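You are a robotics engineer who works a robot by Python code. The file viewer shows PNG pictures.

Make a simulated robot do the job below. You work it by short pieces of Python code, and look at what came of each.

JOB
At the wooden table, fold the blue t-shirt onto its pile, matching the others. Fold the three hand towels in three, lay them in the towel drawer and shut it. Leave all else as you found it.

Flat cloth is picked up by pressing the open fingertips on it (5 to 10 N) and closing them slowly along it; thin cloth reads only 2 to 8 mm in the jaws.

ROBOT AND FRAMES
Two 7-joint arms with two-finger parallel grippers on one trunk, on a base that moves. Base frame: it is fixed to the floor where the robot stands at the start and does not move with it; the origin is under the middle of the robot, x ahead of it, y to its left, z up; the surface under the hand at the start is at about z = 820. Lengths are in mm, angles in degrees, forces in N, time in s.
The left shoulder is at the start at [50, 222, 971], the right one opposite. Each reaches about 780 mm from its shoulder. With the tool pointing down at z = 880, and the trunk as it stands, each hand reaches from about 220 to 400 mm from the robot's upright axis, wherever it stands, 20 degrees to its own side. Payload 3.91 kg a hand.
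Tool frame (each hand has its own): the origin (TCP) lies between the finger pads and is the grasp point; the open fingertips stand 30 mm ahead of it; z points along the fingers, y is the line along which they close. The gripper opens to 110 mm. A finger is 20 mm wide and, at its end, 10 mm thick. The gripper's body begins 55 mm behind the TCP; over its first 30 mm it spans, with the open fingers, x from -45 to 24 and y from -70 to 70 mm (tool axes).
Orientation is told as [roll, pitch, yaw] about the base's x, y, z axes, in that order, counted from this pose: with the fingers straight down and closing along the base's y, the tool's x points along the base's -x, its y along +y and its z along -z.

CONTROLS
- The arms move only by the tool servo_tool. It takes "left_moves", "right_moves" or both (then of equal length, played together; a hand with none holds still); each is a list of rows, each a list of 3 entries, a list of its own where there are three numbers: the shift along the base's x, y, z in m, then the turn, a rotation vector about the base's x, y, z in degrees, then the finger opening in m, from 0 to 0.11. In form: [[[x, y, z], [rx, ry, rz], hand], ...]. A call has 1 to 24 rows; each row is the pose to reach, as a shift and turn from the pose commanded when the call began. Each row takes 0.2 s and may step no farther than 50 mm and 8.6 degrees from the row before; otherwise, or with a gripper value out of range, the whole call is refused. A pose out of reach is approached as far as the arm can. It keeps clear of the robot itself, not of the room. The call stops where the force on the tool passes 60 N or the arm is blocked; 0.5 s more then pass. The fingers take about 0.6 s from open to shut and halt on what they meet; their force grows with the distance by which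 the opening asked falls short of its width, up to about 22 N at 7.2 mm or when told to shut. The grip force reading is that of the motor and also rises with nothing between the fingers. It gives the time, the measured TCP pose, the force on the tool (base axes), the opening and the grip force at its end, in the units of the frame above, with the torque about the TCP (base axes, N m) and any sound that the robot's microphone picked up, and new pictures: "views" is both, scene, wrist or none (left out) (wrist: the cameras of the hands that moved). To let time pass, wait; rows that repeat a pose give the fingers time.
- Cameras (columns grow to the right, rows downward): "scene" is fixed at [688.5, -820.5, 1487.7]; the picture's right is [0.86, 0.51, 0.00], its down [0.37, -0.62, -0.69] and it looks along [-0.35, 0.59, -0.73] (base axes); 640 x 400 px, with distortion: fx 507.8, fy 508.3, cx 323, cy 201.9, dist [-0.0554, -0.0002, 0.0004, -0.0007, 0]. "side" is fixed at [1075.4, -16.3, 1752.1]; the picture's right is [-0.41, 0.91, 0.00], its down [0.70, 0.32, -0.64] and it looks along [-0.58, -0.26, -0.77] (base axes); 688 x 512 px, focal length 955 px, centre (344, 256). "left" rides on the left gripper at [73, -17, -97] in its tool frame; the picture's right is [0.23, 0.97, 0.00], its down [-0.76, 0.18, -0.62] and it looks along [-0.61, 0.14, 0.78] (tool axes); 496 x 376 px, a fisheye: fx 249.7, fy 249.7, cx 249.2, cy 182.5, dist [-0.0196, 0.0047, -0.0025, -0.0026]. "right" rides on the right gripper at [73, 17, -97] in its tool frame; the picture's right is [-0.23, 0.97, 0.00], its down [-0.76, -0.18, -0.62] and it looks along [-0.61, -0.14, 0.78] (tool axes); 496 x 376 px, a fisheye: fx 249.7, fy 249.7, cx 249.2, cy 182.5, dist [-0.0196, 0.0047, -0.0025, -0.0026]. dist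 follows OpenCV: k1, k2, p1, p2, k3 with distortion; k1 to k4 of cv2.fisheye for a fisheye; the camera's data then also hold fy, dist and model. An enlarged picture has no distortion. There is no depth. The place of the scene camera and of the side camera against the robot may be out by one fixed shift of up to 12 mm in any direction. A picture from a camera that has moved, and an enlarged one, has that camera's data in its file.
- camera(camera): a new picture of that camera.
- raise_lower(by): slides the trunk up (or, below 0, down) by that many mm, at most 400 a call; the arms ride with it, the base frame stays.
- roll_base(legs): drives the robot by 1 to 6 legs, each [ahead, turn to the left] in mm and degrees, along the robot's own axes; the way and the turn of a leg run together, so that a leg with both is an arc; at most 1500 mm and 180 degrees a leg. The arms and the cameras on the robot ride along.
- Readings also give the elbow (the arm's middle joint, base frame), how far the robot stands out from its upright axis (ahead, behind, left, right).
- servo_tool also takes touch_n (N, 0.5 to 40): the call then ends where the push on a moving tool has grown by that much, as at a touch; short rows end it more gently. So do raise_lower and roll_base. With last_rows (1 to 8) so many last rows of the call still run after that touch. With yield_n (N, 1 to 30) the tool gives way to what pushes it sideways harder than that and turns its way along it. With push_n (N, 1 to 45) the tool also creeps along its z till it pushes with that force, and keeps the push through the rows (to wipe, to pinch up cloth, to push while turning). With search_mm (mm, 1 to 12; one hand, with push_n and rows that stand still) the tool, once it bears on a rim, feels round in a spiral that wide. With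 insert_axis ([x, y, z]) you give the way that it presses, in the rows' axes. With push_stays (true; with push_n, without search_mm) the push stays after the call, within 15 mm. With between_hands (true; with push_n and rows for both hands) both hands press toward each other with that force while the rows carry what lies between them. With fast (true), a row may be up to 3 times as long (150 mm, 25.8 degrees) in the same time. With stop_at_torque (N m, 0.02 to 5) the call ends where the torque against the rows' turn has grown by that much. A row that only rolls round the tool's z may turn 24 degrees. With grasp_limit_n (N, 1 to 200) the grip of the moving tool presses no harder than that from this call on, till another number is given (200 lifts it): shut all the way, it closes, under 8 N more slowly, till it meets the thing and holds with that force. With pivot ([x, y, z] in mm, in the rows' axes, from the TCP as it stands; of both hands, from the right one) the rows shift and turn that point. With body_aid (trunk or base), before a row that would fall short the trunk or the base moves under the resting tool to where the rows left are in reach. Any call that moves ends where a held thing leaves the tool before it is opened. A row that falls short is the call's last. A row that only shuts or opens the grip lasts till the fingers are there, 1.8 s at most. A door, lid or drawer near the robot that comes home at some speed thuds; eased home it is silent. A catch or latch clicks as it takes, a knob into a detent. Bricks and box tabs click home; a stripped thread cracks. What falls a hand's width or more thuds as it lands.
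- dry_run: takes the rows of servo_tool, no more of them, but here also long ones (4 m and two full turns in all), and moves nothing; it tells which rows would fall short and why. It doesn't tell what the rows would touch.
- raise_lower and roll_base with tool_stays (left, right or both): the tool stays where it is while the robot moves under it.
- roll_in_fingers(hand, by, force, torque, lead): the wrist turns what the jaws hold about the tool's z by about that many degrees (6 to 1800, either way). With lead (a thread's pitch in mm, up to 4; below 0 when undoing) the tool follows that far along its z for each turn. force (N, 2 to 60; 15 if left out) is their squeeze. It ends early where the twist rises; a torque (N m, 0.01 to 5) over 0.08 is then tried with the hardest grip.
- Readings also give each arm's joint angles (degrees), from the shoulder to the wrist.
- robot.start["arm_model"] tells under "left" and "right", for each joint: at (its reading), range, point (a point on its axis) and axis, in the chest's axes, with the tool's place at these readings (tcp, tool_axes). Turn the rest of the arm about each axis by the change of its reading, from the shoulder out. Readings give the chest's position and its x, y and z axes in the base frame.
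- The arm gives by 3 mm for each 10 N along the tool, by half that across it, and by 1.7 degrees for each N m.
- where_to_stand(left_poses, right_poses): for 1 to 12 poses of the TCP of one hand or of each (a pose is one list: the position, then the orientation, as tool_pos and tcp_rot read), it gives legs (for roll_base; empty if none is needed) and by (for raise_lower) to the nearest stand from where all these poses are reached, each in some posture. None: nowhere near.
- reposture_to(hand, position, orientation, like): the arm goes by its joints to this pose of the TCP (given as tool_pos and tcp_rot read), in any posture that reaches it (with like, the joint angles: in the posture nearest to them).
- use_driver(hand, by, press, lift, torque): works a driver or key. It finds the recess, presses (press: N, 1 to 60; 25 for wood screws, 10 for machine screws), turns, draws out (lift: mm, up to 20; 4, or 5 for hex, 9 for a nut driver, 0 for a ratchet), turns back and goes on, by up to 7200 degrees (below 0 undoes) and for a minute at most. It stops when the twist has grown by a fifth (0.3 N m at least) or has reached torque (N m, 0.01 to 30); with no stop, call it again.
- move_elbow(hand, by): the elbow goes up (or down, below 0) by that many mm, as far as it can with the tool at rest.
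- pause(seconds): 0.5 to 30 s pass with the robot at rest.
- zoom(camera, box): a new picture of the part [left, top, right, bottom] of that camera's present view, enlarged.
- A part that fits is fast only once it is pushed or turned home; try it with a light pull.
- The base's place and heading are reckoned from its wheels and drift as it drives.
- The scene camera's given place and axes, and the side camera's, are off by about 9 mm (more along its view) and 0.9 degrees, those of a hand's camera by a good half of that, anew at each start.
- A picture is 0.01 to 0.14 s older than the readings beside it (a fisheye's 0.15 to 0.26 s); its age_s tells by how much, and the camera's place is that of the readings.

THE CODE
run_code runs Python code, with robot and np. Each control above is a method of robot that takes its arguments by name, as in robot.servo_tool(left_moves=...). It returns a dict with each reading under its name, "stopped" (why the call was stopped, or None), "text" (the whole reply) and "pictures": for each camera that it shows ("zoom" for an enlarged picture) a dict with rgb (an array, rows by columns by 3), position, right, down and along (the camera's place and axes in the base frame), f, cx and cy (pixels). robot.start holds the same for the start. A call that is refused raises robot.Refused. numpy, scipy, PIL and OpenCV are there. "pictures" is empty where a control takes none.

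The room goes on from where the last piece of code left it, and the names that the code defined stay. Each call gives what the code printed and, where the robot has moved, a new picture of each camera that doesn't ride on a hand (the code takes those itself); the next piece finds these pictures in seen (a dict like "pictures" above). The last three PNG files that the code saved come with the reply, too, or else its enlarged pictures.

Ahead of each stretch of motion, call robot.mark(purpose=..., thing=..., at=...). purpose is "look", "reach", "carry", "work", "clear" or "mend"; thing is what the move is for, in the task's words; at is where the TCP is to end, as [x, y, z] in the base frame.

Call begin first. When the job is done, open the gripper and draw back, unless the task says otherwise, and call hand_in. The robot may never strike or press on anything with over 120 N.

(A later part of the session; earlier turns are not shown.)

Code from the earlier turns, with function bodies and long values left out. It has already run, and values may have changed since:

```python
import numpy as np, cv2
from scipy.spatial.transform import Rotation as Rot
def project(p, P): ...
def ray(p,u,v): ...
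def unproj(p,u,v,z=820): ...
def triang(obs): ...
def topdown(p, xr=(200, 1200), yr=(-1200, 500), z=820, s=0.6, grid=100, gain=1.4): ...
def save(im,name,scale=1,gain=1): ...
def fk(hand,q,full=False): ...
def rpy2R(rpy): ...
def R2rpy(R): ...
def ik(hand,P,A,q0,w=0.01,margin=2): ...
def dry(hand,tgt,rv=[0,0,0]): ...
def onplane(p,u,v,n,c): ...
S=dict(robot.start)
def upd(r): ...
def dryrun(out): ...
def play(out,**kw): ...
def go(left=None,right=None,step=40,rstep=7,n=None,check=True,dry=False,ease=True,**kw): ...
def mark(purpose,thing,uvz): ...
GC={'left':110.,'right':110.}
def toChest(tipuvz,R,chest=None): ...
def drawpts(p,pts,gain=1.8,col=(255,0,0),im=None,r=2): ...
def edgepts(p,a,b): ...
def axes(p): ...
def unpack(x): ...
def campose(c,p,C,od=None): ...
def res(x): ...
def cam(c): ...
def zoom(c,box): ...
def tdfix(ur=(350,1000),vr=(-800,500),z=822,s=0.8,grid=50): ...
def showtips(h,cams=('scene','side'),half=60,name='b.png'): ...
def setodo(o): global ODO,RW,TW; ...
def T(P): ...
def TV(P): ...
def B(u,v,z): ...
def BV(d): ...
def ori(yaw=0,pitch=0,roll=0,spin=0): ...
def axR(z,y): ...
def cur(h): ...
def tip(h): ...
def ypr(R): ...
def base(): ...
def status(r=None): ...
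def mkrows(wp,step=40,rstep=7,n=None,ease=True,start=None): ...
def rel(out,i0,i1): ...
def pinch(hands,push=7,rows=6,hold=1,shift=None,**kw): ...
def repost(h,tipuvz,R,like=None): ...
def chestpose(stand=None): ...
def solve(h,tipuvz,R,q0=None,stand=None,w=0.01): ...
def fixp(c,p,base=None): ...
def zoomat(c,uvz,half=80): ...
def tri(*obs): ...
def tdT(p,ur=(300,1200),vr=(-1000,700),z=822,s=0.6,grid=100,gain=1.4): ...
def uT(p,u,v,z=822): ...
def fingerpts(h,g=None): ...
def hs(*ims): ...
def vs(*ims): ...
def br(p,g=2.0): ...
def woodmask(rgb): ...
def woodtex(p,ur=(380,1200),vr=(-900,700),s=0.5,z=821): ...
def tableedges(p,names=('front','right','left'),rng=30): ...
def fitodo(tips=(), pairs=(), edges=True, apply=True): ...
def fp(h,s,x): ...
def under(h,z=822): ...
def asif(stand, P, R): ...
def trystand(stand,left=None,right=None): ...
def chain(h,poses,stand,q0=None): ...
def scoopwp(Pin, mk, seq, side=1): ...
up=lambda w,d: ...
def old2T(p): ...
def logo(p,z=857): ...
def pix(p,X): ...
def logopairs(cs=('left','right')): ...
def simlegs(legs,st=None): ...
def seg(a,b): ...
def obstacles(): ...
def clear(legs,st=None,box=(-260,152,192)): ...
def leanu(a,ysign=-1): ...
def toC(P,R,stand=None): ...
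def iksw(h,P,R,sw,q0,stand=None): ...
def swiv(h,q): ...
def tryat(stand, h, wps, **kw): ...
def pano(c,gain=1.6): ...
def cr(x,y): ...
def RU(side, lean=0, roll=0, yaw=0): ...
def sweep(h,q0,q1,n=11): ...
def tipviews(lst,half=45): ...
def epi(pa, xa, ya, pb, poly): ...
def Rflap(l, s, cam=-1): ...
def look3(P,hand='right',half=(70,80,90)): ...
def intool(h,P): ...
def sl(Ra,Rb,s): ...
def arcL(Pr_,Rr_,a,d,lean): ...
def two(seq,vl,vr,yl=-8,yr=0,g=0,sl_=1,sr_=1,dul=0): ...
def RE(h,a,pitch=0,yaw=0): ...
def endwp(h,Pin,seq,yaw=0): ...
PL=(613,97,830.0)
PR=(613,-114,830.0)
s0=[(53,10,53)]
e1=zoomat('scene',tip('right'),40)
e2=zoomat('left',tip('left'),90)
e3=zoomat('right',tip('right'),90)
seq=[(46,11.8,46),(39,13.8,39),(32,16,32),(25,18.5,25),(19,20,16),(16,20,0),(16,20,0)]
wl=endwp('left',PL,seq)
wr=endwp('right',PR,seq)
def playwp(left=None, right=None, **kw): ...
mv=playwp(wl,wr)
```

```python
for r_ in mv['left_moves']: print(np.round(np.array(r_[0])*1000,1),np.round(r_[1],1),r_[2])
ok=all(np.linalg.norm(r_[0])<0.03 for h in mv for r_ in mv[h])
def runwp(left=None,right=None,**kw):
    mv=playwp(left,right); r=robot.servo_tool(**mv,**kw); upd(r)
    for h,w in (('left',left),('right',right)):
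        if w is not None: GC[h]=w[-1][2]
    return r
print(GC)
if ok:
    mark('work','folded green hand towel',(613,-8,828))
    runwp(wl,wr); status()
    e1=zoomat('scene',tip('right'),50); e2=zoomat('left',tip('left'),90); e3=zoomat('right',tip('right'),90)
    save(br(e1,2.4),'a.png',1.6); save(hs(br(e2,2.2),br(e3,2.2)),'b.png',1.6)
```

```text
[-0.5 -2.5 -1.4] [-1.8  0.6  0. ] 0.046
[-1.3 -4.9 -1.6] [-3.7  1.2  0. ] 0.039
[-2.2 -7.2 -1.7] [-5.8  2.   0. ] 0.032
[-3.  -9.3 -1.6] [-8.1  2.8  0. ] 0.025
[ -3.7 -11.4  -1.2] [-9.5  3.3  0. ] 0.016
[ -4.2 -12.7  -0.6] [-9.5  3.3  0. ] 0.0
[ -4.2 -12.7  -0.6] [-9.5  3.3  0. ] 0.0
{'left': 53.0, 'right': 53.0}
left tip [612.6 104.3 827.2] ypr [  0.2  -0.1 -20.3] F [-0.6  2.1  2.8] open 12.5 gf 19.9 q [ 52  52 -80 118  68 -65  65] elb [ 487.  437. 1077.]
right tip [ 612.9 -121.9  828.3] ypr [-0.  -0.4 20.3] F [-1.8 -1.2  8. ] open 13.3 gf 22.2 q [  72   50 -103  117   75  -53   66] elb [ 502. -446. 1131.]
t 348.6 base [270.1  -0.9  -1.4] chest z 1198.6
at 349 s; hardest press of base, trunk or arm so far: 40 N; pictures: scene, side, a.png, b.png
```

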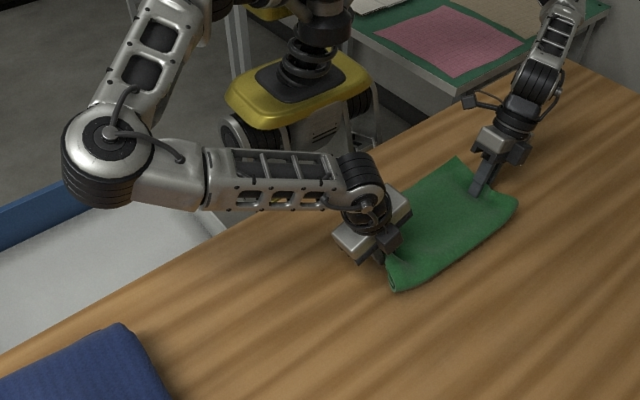

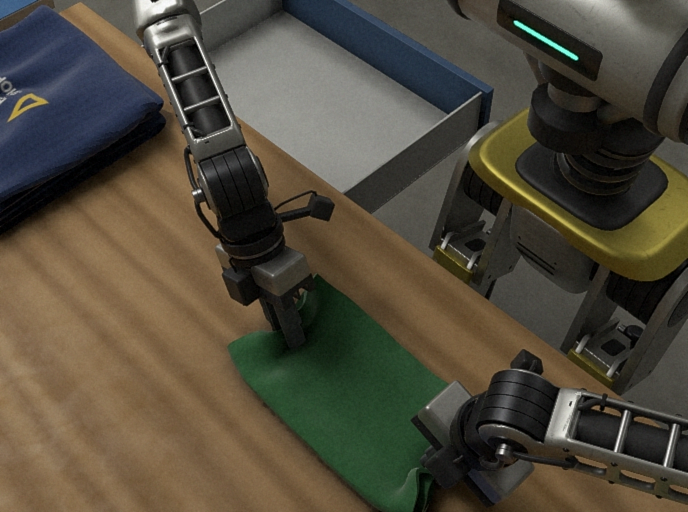

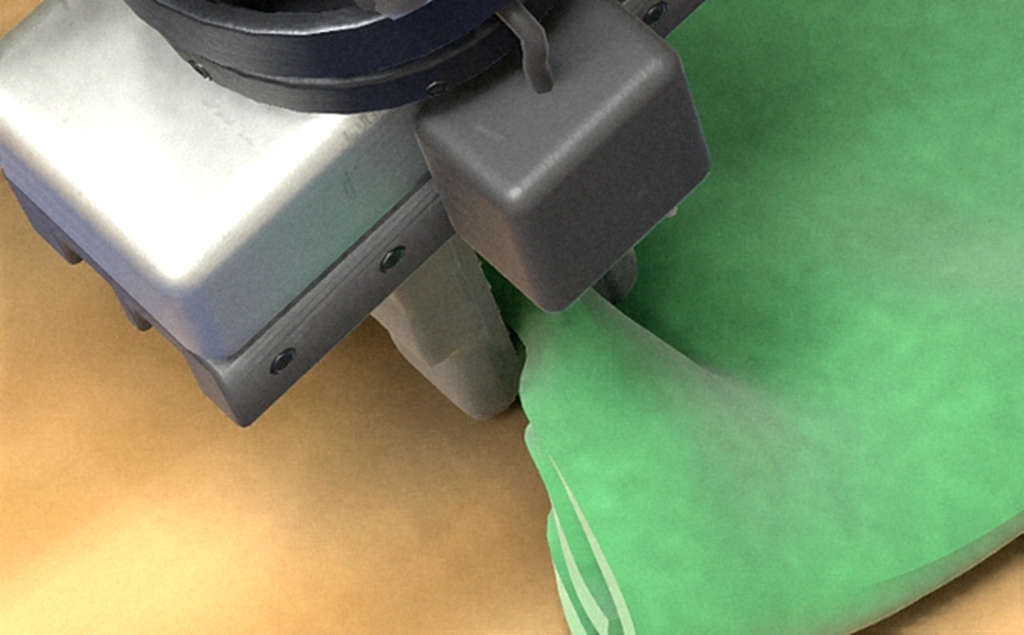

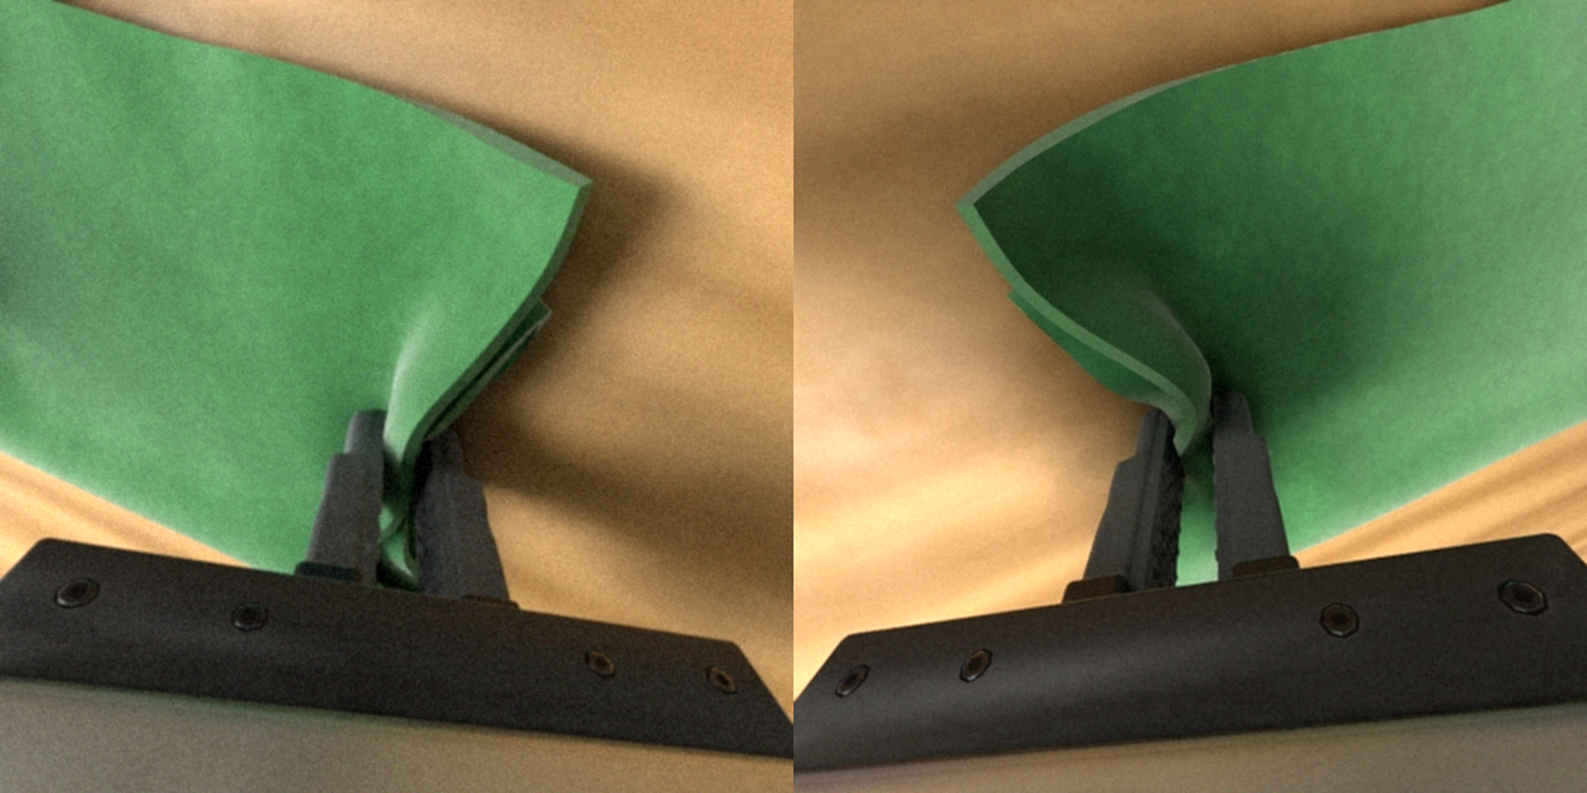

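```python
def tryat2(stand,left,right,**kw):
    b=base(); Rz=Rot.from_euler('z',b[2]-stand[2],degrees=True).as_matrix()
    dz=(S['chest position'][2]-stand[3]) if len(stand)>3 else 0
    cv=lambda wps:[(Rz@(np.array(P,float)-[stand[0],stand[1],0])+[b[0],b[1],dz],Rz@R,g) for P,R,g in wps]
    go(left=cv(left),right=cv(right),dry=True,**kw)
def hold(u,v,z,d=205,a=16,yaw=0,pitch=0,g=0):
    y=Rot.from_euler('z',yaw,degrees=True).apply([0,1,0]); c=np.array([u,v,z],float)
    return (c+y*d/2,RE('left',a,pitch,yaw),g),(c-y*d/2,RE('right',a,pitch,yaw),g)
def holds(lst): 
    hh=[hold(*w) if not isinstance(w,dict) else hold(**w) for w in lst]
    return dict(left=[x[0] for x in hh],right=[x[1] for x in hh])
for st in ((100,15,-30,1200),(100,15,-30,1120),(100,15,-30,1060),(60,0,-35,1120),(130,15,-25,1120),(130,15,-25,1200),(150,15,-30,1200)):
    print(st,end=' ')
    tryat2(st,**holds([(300,-450,900),(312,-485,790),(335,-485,712,226,12)]),step=49,rstep=8.5,ease=False)
```

```text
(100, 15, -30, 1200) 18 rows: left hand would fall short: row 15, 16, 17, 18 (row 15: the arm would meet the robot's body; short by 23.0 mm and 0.0 degrees; the last pose is in reach with the trunk moved by -350.0 mm; with body_aid the robot looks for a place from which the rows are in reach)
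right hand would fall short: row 18 (row 18: the arm is stretched; short by 28.0 mm and 1.0 degrees; the last pose is in reach with the trunk moved by -50.0 mm; with body_aid the robot looks for a place from which the rows are in reach)
(100, 15, -30, 1120) 22 rows: left hand would fall short: row 22 (row 22: the arm would meet the robot's body; short by 18.0 mm and 1.0 degrees; the last pose is in reach with the trunk moved by -250.0 mm; with body_aid the robot looks for a place from which the rows are in reach)
(100, 15, -30, 1060) 25 rows: every row is in reach
(60, 0, -35, 1120) 20 rows: right hand would fall short: row 20 (row 20: the arm is stretched; short by 23.0 mm and 1.0 degrees; the last pose is in reach with the trunk moved by -50.0 mm; with body_aid the robot looks for a place from which the rows are in reach)
(130, 15, -25, 1120) 23 rows: left hand would fall short: row 16, 17, 18, 19, 20, 21, 22, 23 (row 16: joint 2 at its end (1 is at the shoulder); short by 5.0 mm and 0.0 degrees; no clear posture reaches the last pose from here; with body_aid the robot looks for a place from which the rows are in reach)
(130, 15, -25, 1200) 20 rows: left hand would fall short: row 13, 14, 15, 16, 17, 18, 19, 20 (row 13: the arm would meet the robot's body; short by 5.0 mm and 1.0 degrees; no clear posture reaches the last pose from here; with body_aid the robot looks for a place from which the rows are in reach)
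(150, 15, -30, 1200) 20 rows: left hand would fall short: row 15, 16, 17, 18, 19, 20 (row 15: the arm would meet the robot's body; short by 20.0 mm and 0.0 degrees; no clear posture reaches the last pose from here; with body_aid the robot looks for a place from which the rows are in reach)
at 349 s; hardest press of base, trunk or arm so far: 40 N; pictures: scene, side
```

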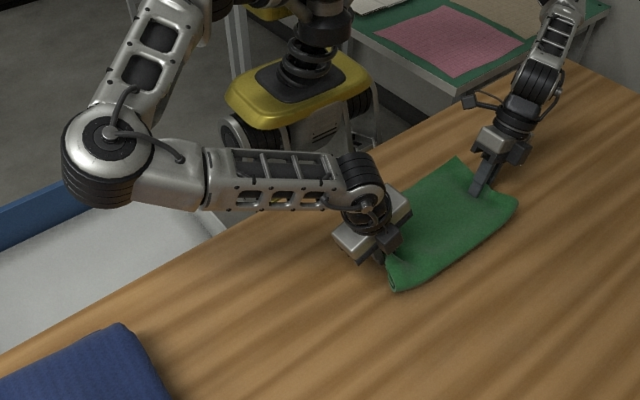

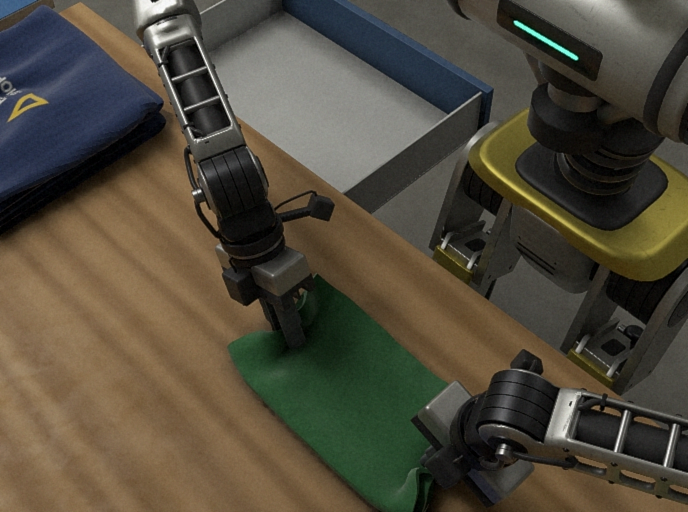

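```python
import io,contextlib
def okat(st,uc,vc,z=712):
    buf=io.StringIO()
    with contextlib.redirect_stdout(buf):
        tryat2(st,**holds([(uc,vc+20,800),(uc,vc,z,226,12),(uc,vc,z+10,290,8)]),step=49,rstep=8.5,ease=False)
    s=buf.getvalue(); return 'ok' if 'every row' in s else ('L' if 'left hand' in s else '')+('R' if 'right hand' in s else '')
for st in ((90,15,-33,1050),(60,5,-36,1050),(40,0,-40,1050),(20,-20,-44,1050)):
    print(st,[(uc,vc,okat(st,uc,vc)) for uc,vc in ((250,-480),(290,-450),(290,-510),(330,-480))])
for legs in ([[-120,0],[-90,-35]],[[-200,0],[0,-35]],[[-215,-35]],[[-150,0],[-60,-35]]):
    print(legs); clear(legs)
```

```text
(90, 15, -33, 1050) [(250, -480, 'ok'), (290, -450, 'ok'), (290, -510, 'L'), (330, -480, 'ok')]
(60, 5, -36, 1050) [(250, -480, 'ok'), (290, -450, 'ok'), (290, -510, 'R'), (330, -480, 'R')]
(40, 0, -40, 1050) [(250, -480, 'ok'), (290, -450, 'ok'), (290, -510, 'R'), (330, -480, 'R')]
(20, -20, -44, 1050) [(250, -480, 'ok'), (290, -450, 'ok'), (290, -510, 'R'), (330, -480, 'R')]
[[-120, 0], [-90, -35]]
end [ 66.3  30.9 -36.4] {'handle': (243, 223, 223), 'drawer': (38, 13, 21), 'rail': (38, 67, 162), 'green': (127, -10, -10), 'blue': (683, 685, 755), 'legR': (603, 605, 680)}
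[[-200, 0], [0, -35]]
end [ 70.1   4.1 -36.4] {'handle': (243, 198, 198), 'drawer': (38, -3, -2), 'rail': (38, 77, 159), 'green': (127, 12, 12), 'blue': (683, 686, 730), 'legR': (603, 606, 655)}
[[-215, -35]]
end [ 69.9  67.8 -36.4] {'handle': (243, 258, 260), 'drawer': (38, 21, 58), 'rail': (38, 50, 159), 'green': (127, -37, -37), 'blue': (683, 675, 786), 'legR': (603, 595, 711)}
[[-150, 0], [-60, -35]]
end [ 64.2  22.  -36.4] {'handle': (243, 214, 214), 'drawer': (38, 8, 13), 'rail': (38, 72, 165), 'green': (127, -2, -2), 'blue': (683, 686, 748), 'legR': (603, 605, 674)}
at 349 s; hardest press of base, trunk or arm so far: 40 N; pictures: scene, side
```

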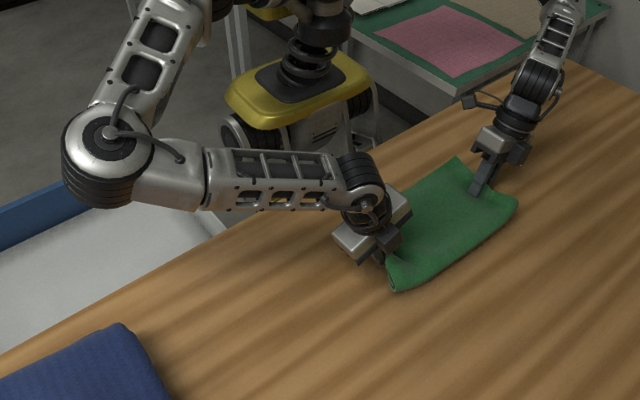

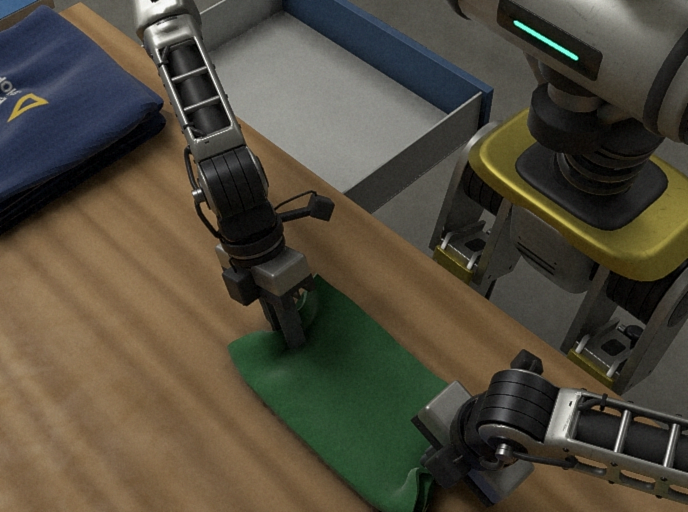

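```python
mark('carry','folded green hand towel',(275,-485,712))
go(**holds([(613,-9,860,218,19),(615,-9,940,208,18)]),step=22); status()
e1=zoomat('scene',(613,-9,920),110); save(br(e1,2.2),'a.png',1.8)
```

```text
left tip [615.1  95.6 939.3] ypr [ -0.1   0.1 -17.9] F [-0.6 -0.5 -0.6] open 11.7 gf 18.2 q [ 65  51 -73 126  81 -80  73] elb [ 516.  433. 1119.]
right tip [ 615.1 -112.8  937.2] ypr [-0.2  0.2 17.6] F [-0.7 -0.5 -1.5] open 12.5 gf 21.0 q [ 85  50 -96 124  88 -67  72] elb [ 513. -447. 1179.]
t 350.5 base [270.1  -0.9  -1.4] chest z 1198.5
at 351 s; hardest press of base, trunk or arm so far: 40 N; pictures: scene, side, a.png
```

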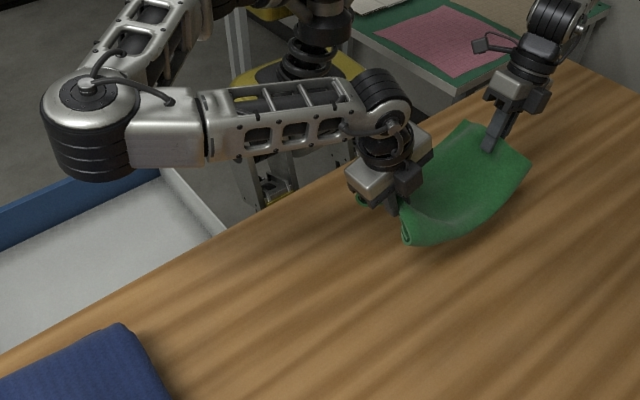

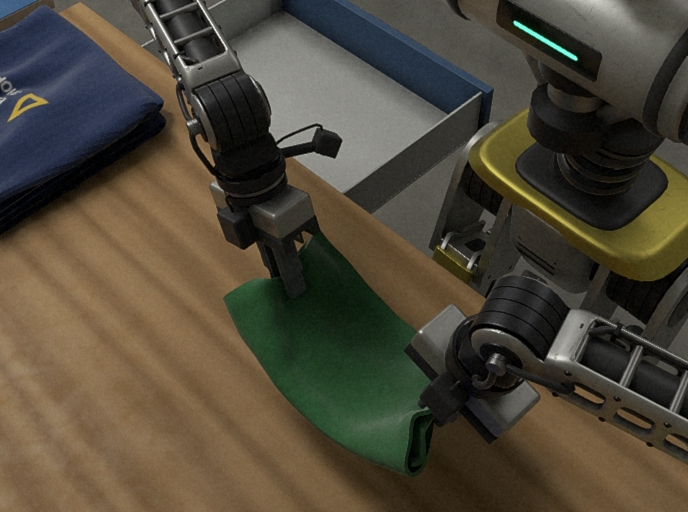

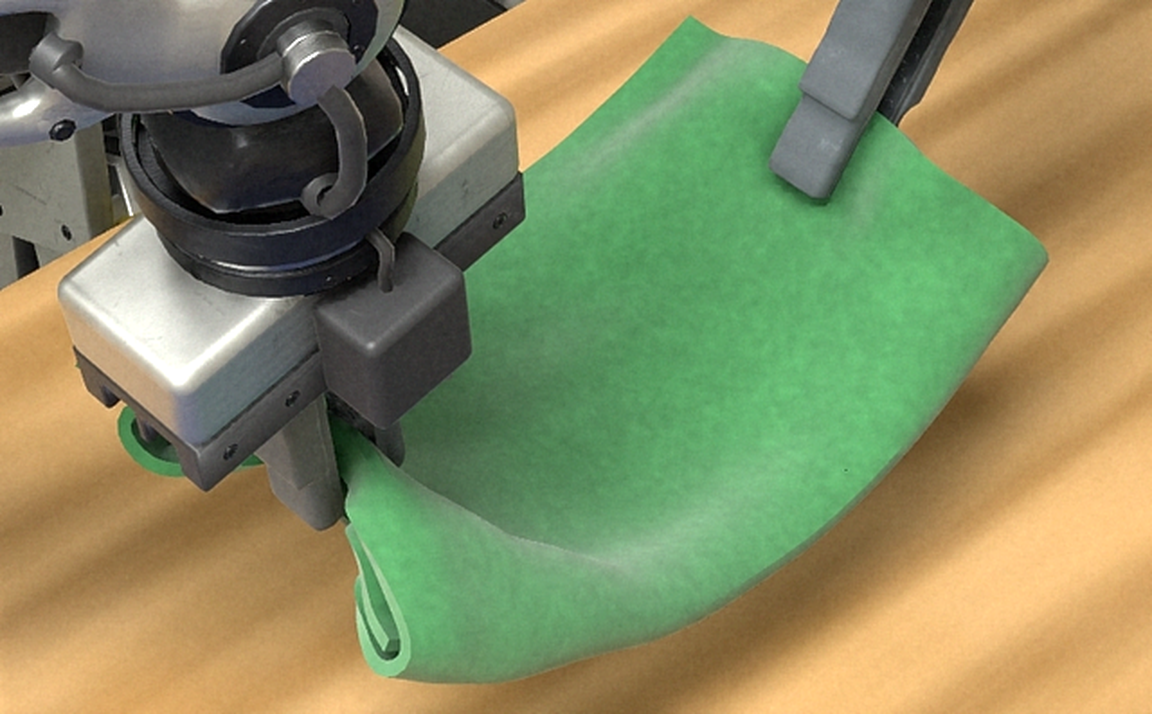

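```python
upd(robot.roll_base(legs=[[-125,0],[-70,-34]])); status(); print(S.get('stopped'))
tv,ims=tipviews([('right','side'),('left','side'),('left','scene')],half=50)
save(hs(ims[0],ims[1]),'a.png',1.2); save(ims[2],'b.png',1.4)
```

```text
left tip [423.7 -93.2 938.8] ypr [-34.4   0.1 -17.9] F [-0.3 -0.  -0.7] open 10.9 gf 16.9 q [ 65  50 -73 126  81 -80  73] elb [ 532.  241. 1118.]
right tip [ 305.7 -264.4  937.6] ypr [-34.4   0.2  17.6] F [-0.3  0.4 -1. ] open 12.1 gf 20.5 q [ 85  50 -96 124  88 -67  72] elb [  33. -483. 1179.]
t 354.1 base [ 82.6  21.2 -35.8] chest z 1198.5
None
at 356 s; hardest press of base, trunk or arm so far: 40 N; pictures: scene, side, a.png, b.png
```

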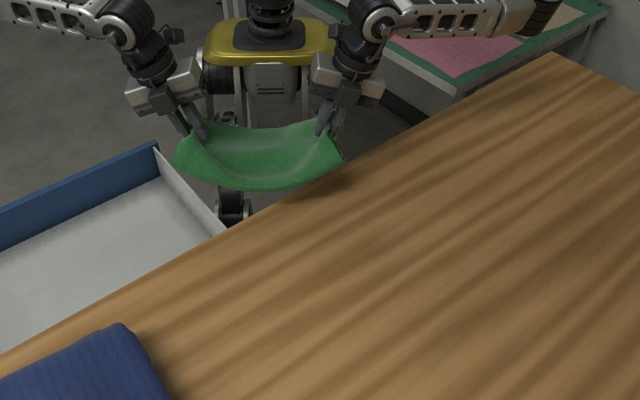

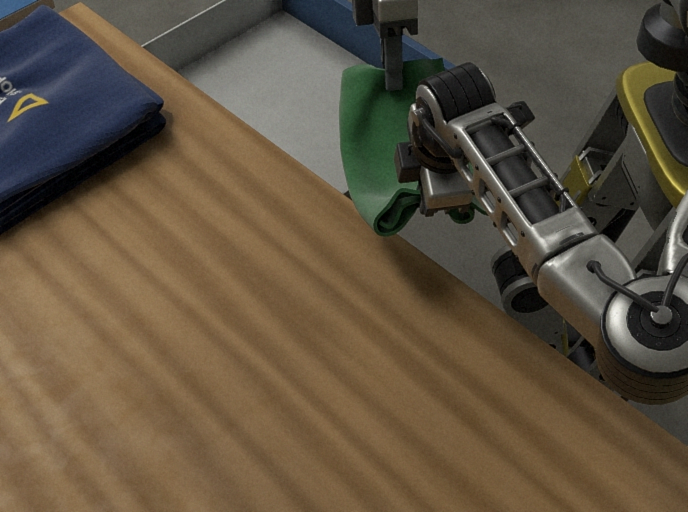

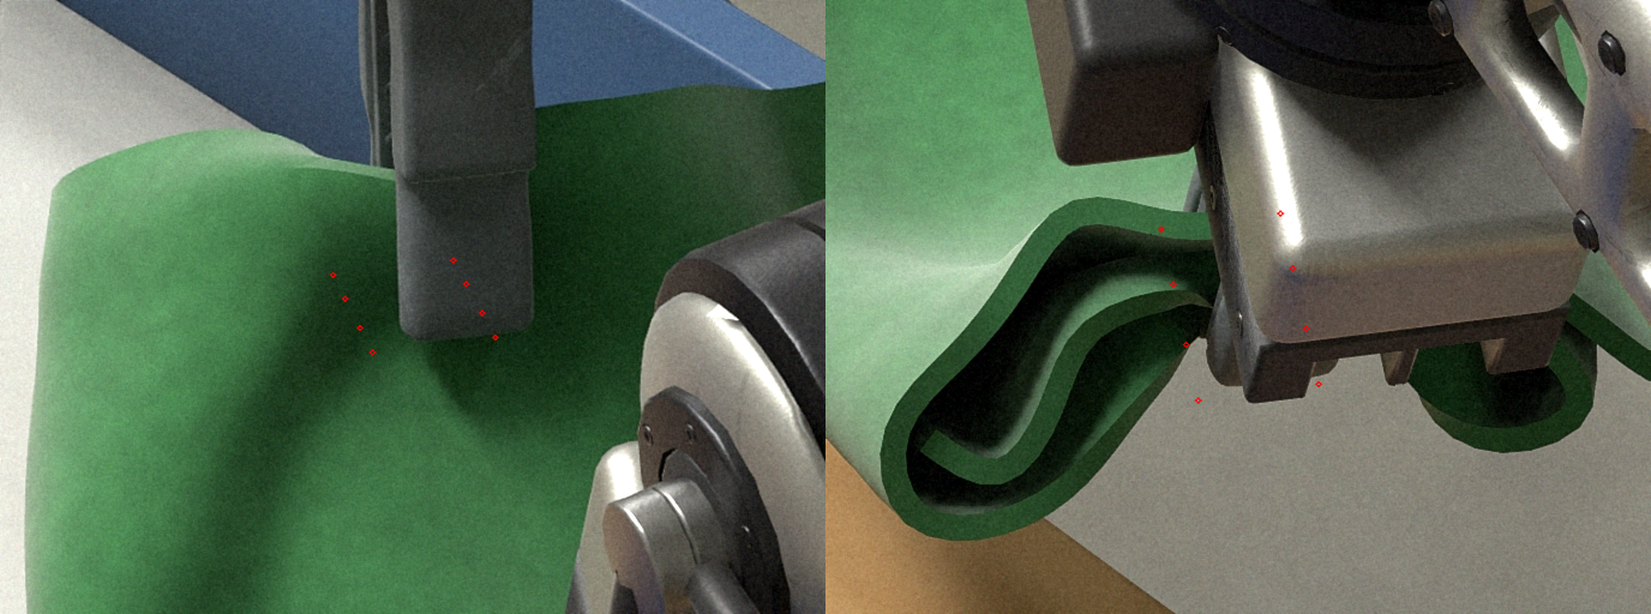

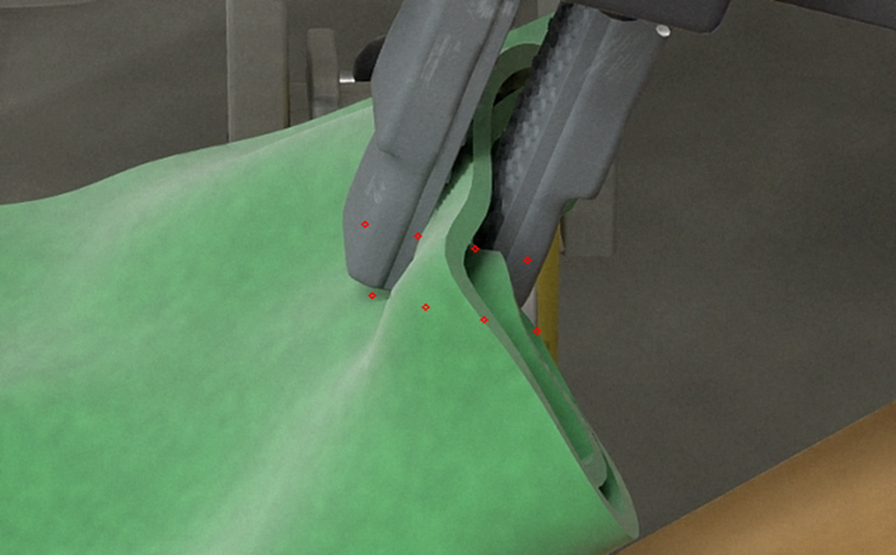

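```python
def nearfp(p,h,x,y):
    F=fingerpts(h); px=np.array([np.ravel(project(p,np.array([f])))[:2] if np.ndim(project(p,np.array([f])))>1 else np.ravel(project(p,np.array([f]))) for f in F])
    return F[np.argmin(np.linalg.norm(px-[x,y],axis=1))]
print(np.shape(project(tv[0],fingerpts('right'))))
tp=[(tv[0],nearfp(tv[0],'right',372/1.2,352/1.2),402/1.2,343/1.2),(tv[0],nearfp(tv[0],'right',495/1.2,337/1.2),531/1.2,329/1.2),
    (tv[2],nearfp(tv[2],'left',372/1.4,296/1.4),346/1.4,282/1.4),(tv[2],nearfp(tv[2],'left',426/1.4,307/1.4),393/1.4,293/1.4)]
for t_ in tp: print(np.round(t_[1]))
fitodo(tips=tp,edges=True); print(base())
```

```text
(3, 8)
[ 323. -257.  942.]
[ 306. -246.  942.]
[ 424. -111.  943.]
[ 429. -103.  940.]
edges [] corr [-4.2  2.5 -0.6] rms 0.54
[ 78.4  23.8 -36.4]
at 356 s; hardest press of base, trunk or arm so far: 40 N; pictures: none, as the robot has not moved
```

```python
kw=holds([(320,-335,935,208,17,-17),(272,-482,930,208,15,0)])
go(**kw,step=34); status()
upd(robot.raise_lower(by=-145)); status()
d1=zoom('scene',[0,110,280,360]); d2=zoom('side',[130,0,510,240])
save(br(d1,1.8),'a.png',1.8); save(br(d2,2.2),'b.png',1.6)
save(hs(br(cam('left'),1.6),br(cam('right'),1.6)),'c.png',1.6)
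```

```text
left tip [ 271.8 -378.1  929.5] ypr [  0.1   0.1 -14.8] F [-0.6  0.8 -1.4] open 10.1 gf 15.6 q [ 71 -17 -80  71  60 -85 120] elb [ 402.  -67. 1109.]
right tip [ 272.7 -586.6  930.3] ypr [-0.2  0.  14.7] F [-0.7  1.2 -0.4] open 12.1 gf 20.7 q [ 84  48 -91  53 103 -91 -32] elb [  38. -477. 1176.]
t 358.9 base [ 78.3  23.8 -36.4] chest z 1198.4
left tip [ 272.  -378.2  785.7] ypr [  0.    0.1 -14.9] F [-2.4  0.8 -0.3] open 10.1 gf 15.1 q [ 72 -16 -80  71  61 -85 121] elb [404. -67. 967.]
right tip [ 273.4 -586.   786.1] ypr [-0.2 -0.1 14.7] F [-0.7  0.8  1. ] open 12.1 gf 20.3 q [ 85  48 -92  53 104 -91 -32] elb [  38. -477. 1033.]
t 361.2 base [ 78.3  23.8 -36.4] chest z 1052.9
at 362 s; hardest press of base, trunk or arm so far: 40 N; pictures: scene, side, a.png, b.png, c.png
```

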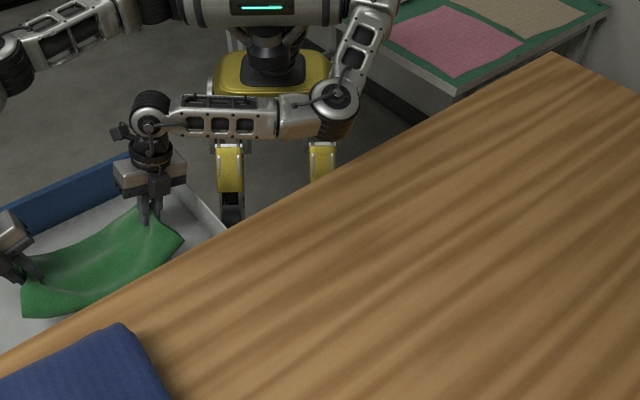

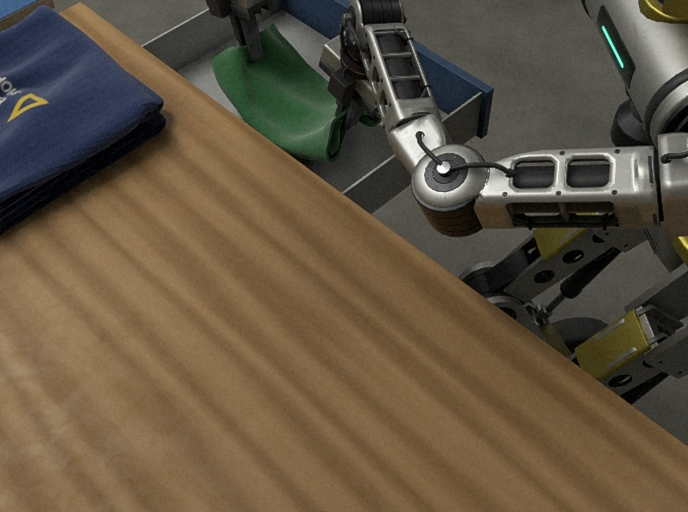

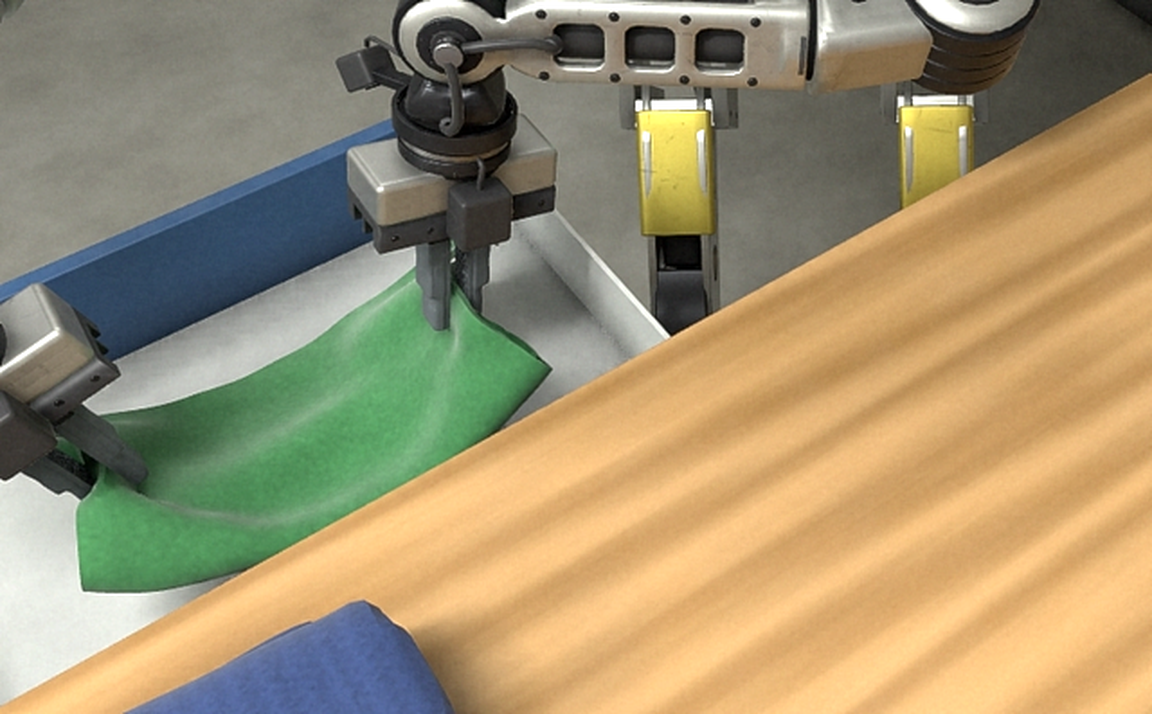

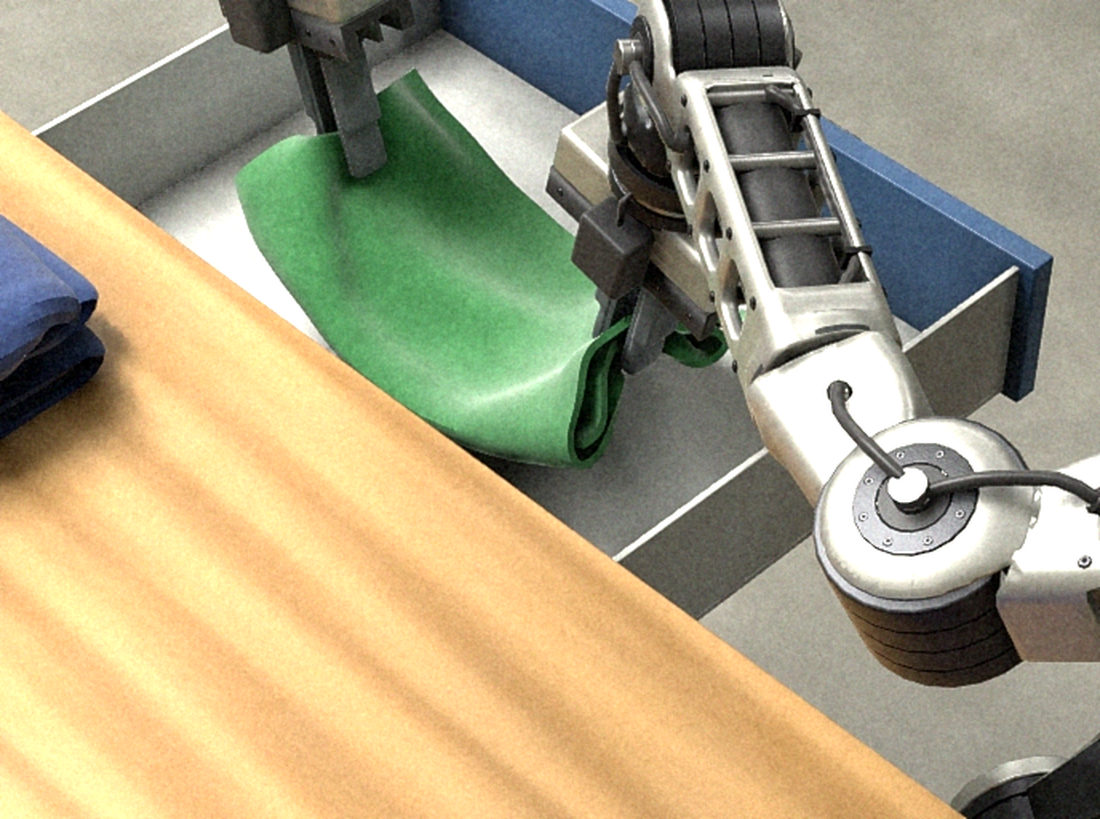

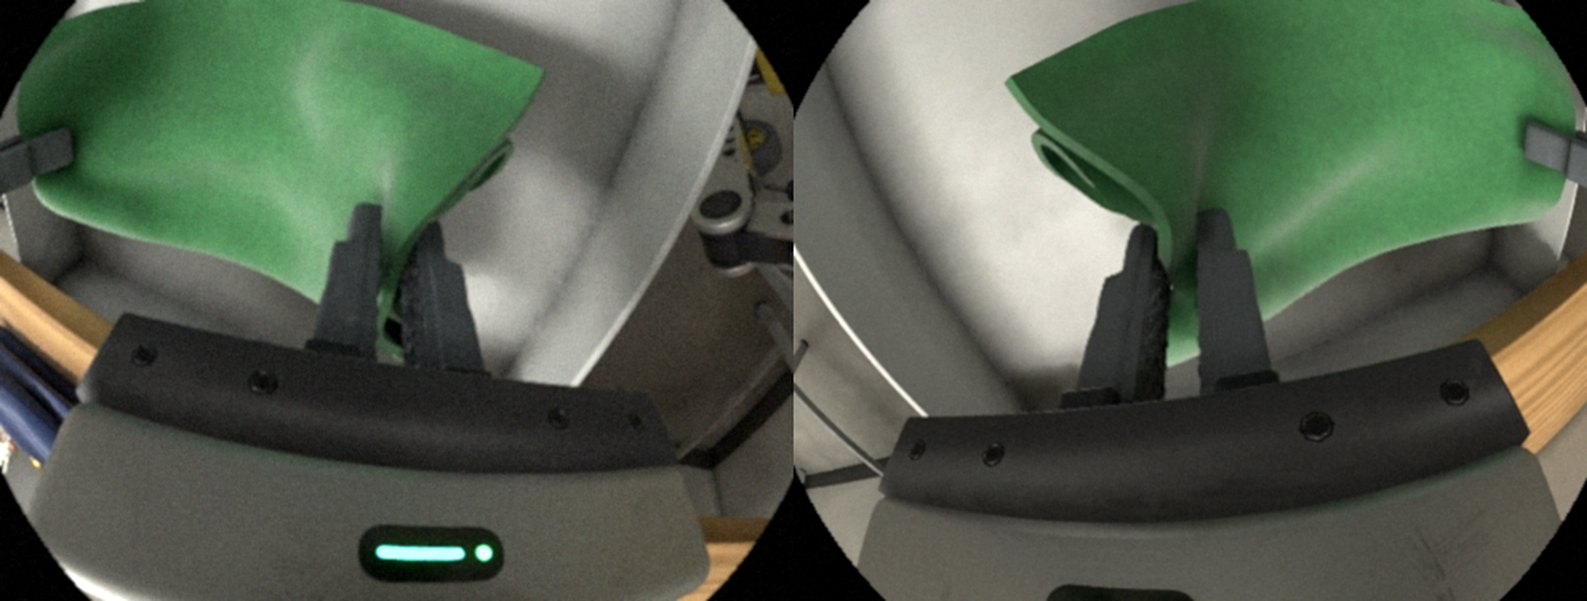

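```python
for z_ in (695,700,705,710):
    print(z_,[np.round(uT(d1,x/1.8,y/1.8,z_),1) for x,y in ((115,359),(360,244))],[np.round(uT(d2,x/1.6,y/1.6,z_),1) for x,y in ((442,30),(572,110))])
hl=cam('left'); hr=cam('right')
print('left wall top',np.round(uT(d1,560/1.8,212/1.8,785)),np.round(uT(d1,668/1.8,335/1.8,785)),np.round(uT(d2,620/1.6,556/1.6,785)),np.round(uT(d2,1015/1.6,268/1.6,785)))
print(tri((hl,83/1.6,262/1.6),(d2,0,0)) if False else '', np.round(uT(hl,83/1.6,262/1.6,702)), np.round(uT(hr,1490/1.6-496,270/1.6,702)))
```

```text
695 [array([  76.9, -566.8,  695. ]), array([  74.1, -384.2,  695. ])] [array([  80.5, -731. ,  695. ]), array([  77.8, -617. ,  695. ])]
700 [array([  82.4, -566.5,  700. ]), array([  79.6, -385.1,  700. ])] [array([  84.9, -725.8,  700. ]), array([  82.2, -612.3,  700. ])]
705 [array([  87.9, -566.2,  705. ]), array([  85.1, -385.9,  705. ])] [array([  89.3, -720.6,  705. ]), array([  86.6, -607.6,  705. ])]
710 [array([  93.4, -565.9,  710. ]), array([  90.7, -386.8,  710. ])] [array([  93.7, -715.4,  710. ]), array([  91. , -602.9,  710. ])]
left wall top [ 229. -278.  785.] [ 372. -277.  785.] [ 376. -273.  785.] [  83. -275.  785.]
 [ 471. -735.  702.] [ 470. -265.  702.]
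at 362 s; hardest press of base, trunk or arm so far: 40 N; pictures: none, as the robot has not moved
```

```python
kw=holds([(273,-484,755,212,13),(274,-485,730,221,10),(274,-485,715,228,8)])
go(**kw,step=14); status()
if not S.get('stopped'):
    mark('clear','folded green hand towel',(274,-485,800))
    kw=holds([dict(u=274,v=-485,z=717,d=240,a=6,g=28),dict(u=274,v=-485,z=724,d=262,a=5,g=52),dict(u=274,v=-483,z=790,d=268,a=5,g=58)])
    go(**kw,step=15); status()
d1=zoom('scene',[0,110,280,360]); d2=zoom('side',[130,0,510,240])
save(br(d1,1.8),'a.png',1.8); save(br(d2,2.2),'b.png',1.6)
save(hs(br(cam('left'),1.6),br(cam('right'),1.6)),'c.png',1.6)
```

```text
left tip [ 274.  -371.1  715.1] ypr [-0.1 -0.2 -8.2] F [-1.1 -0.2  0.6] open 9.8 gf 15.2 q [ 66 -20 -85  59  60 -82 115] elb [378. -72. 942.]
right tip [ 273.6 -598.7  715.6] ypr [0.  0.  8.5] F [-0.8 -0.6  3.9] open 12.1 gf 20.5 q [ 78  46 -93  52  98 -80 -32] elb [  43. -473. 1005.]
t 363.2 base [ 78.3  23.8 -36.4] chest z 1053.2
left tip [ 274.5 -348.4  789.4] ypr [-0.1  0.  -4.9] F [-2.2  0.8 -1.2] open 56.2 gf 0.0 q [ 72 -18 -79  68  66 -94 119] elb [400. -72. 974.]
right tip [ 273.5 -617.5  789. ] ypr [0.  0.3 4.6] F [-0.9 -0.4 -0.4] open 56.2 gf 0.1 q [ 87  48 -94  56  96 -86 -30] elb [  34. -478. 1041.]
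t 365.3 base [ 78.3  23.8 -36.4] chest z 1054.3
at 365 s; hardest press of base, trunk or arm so far: 40 N; pictures: scene, side, a.png, b.png, c.png
```

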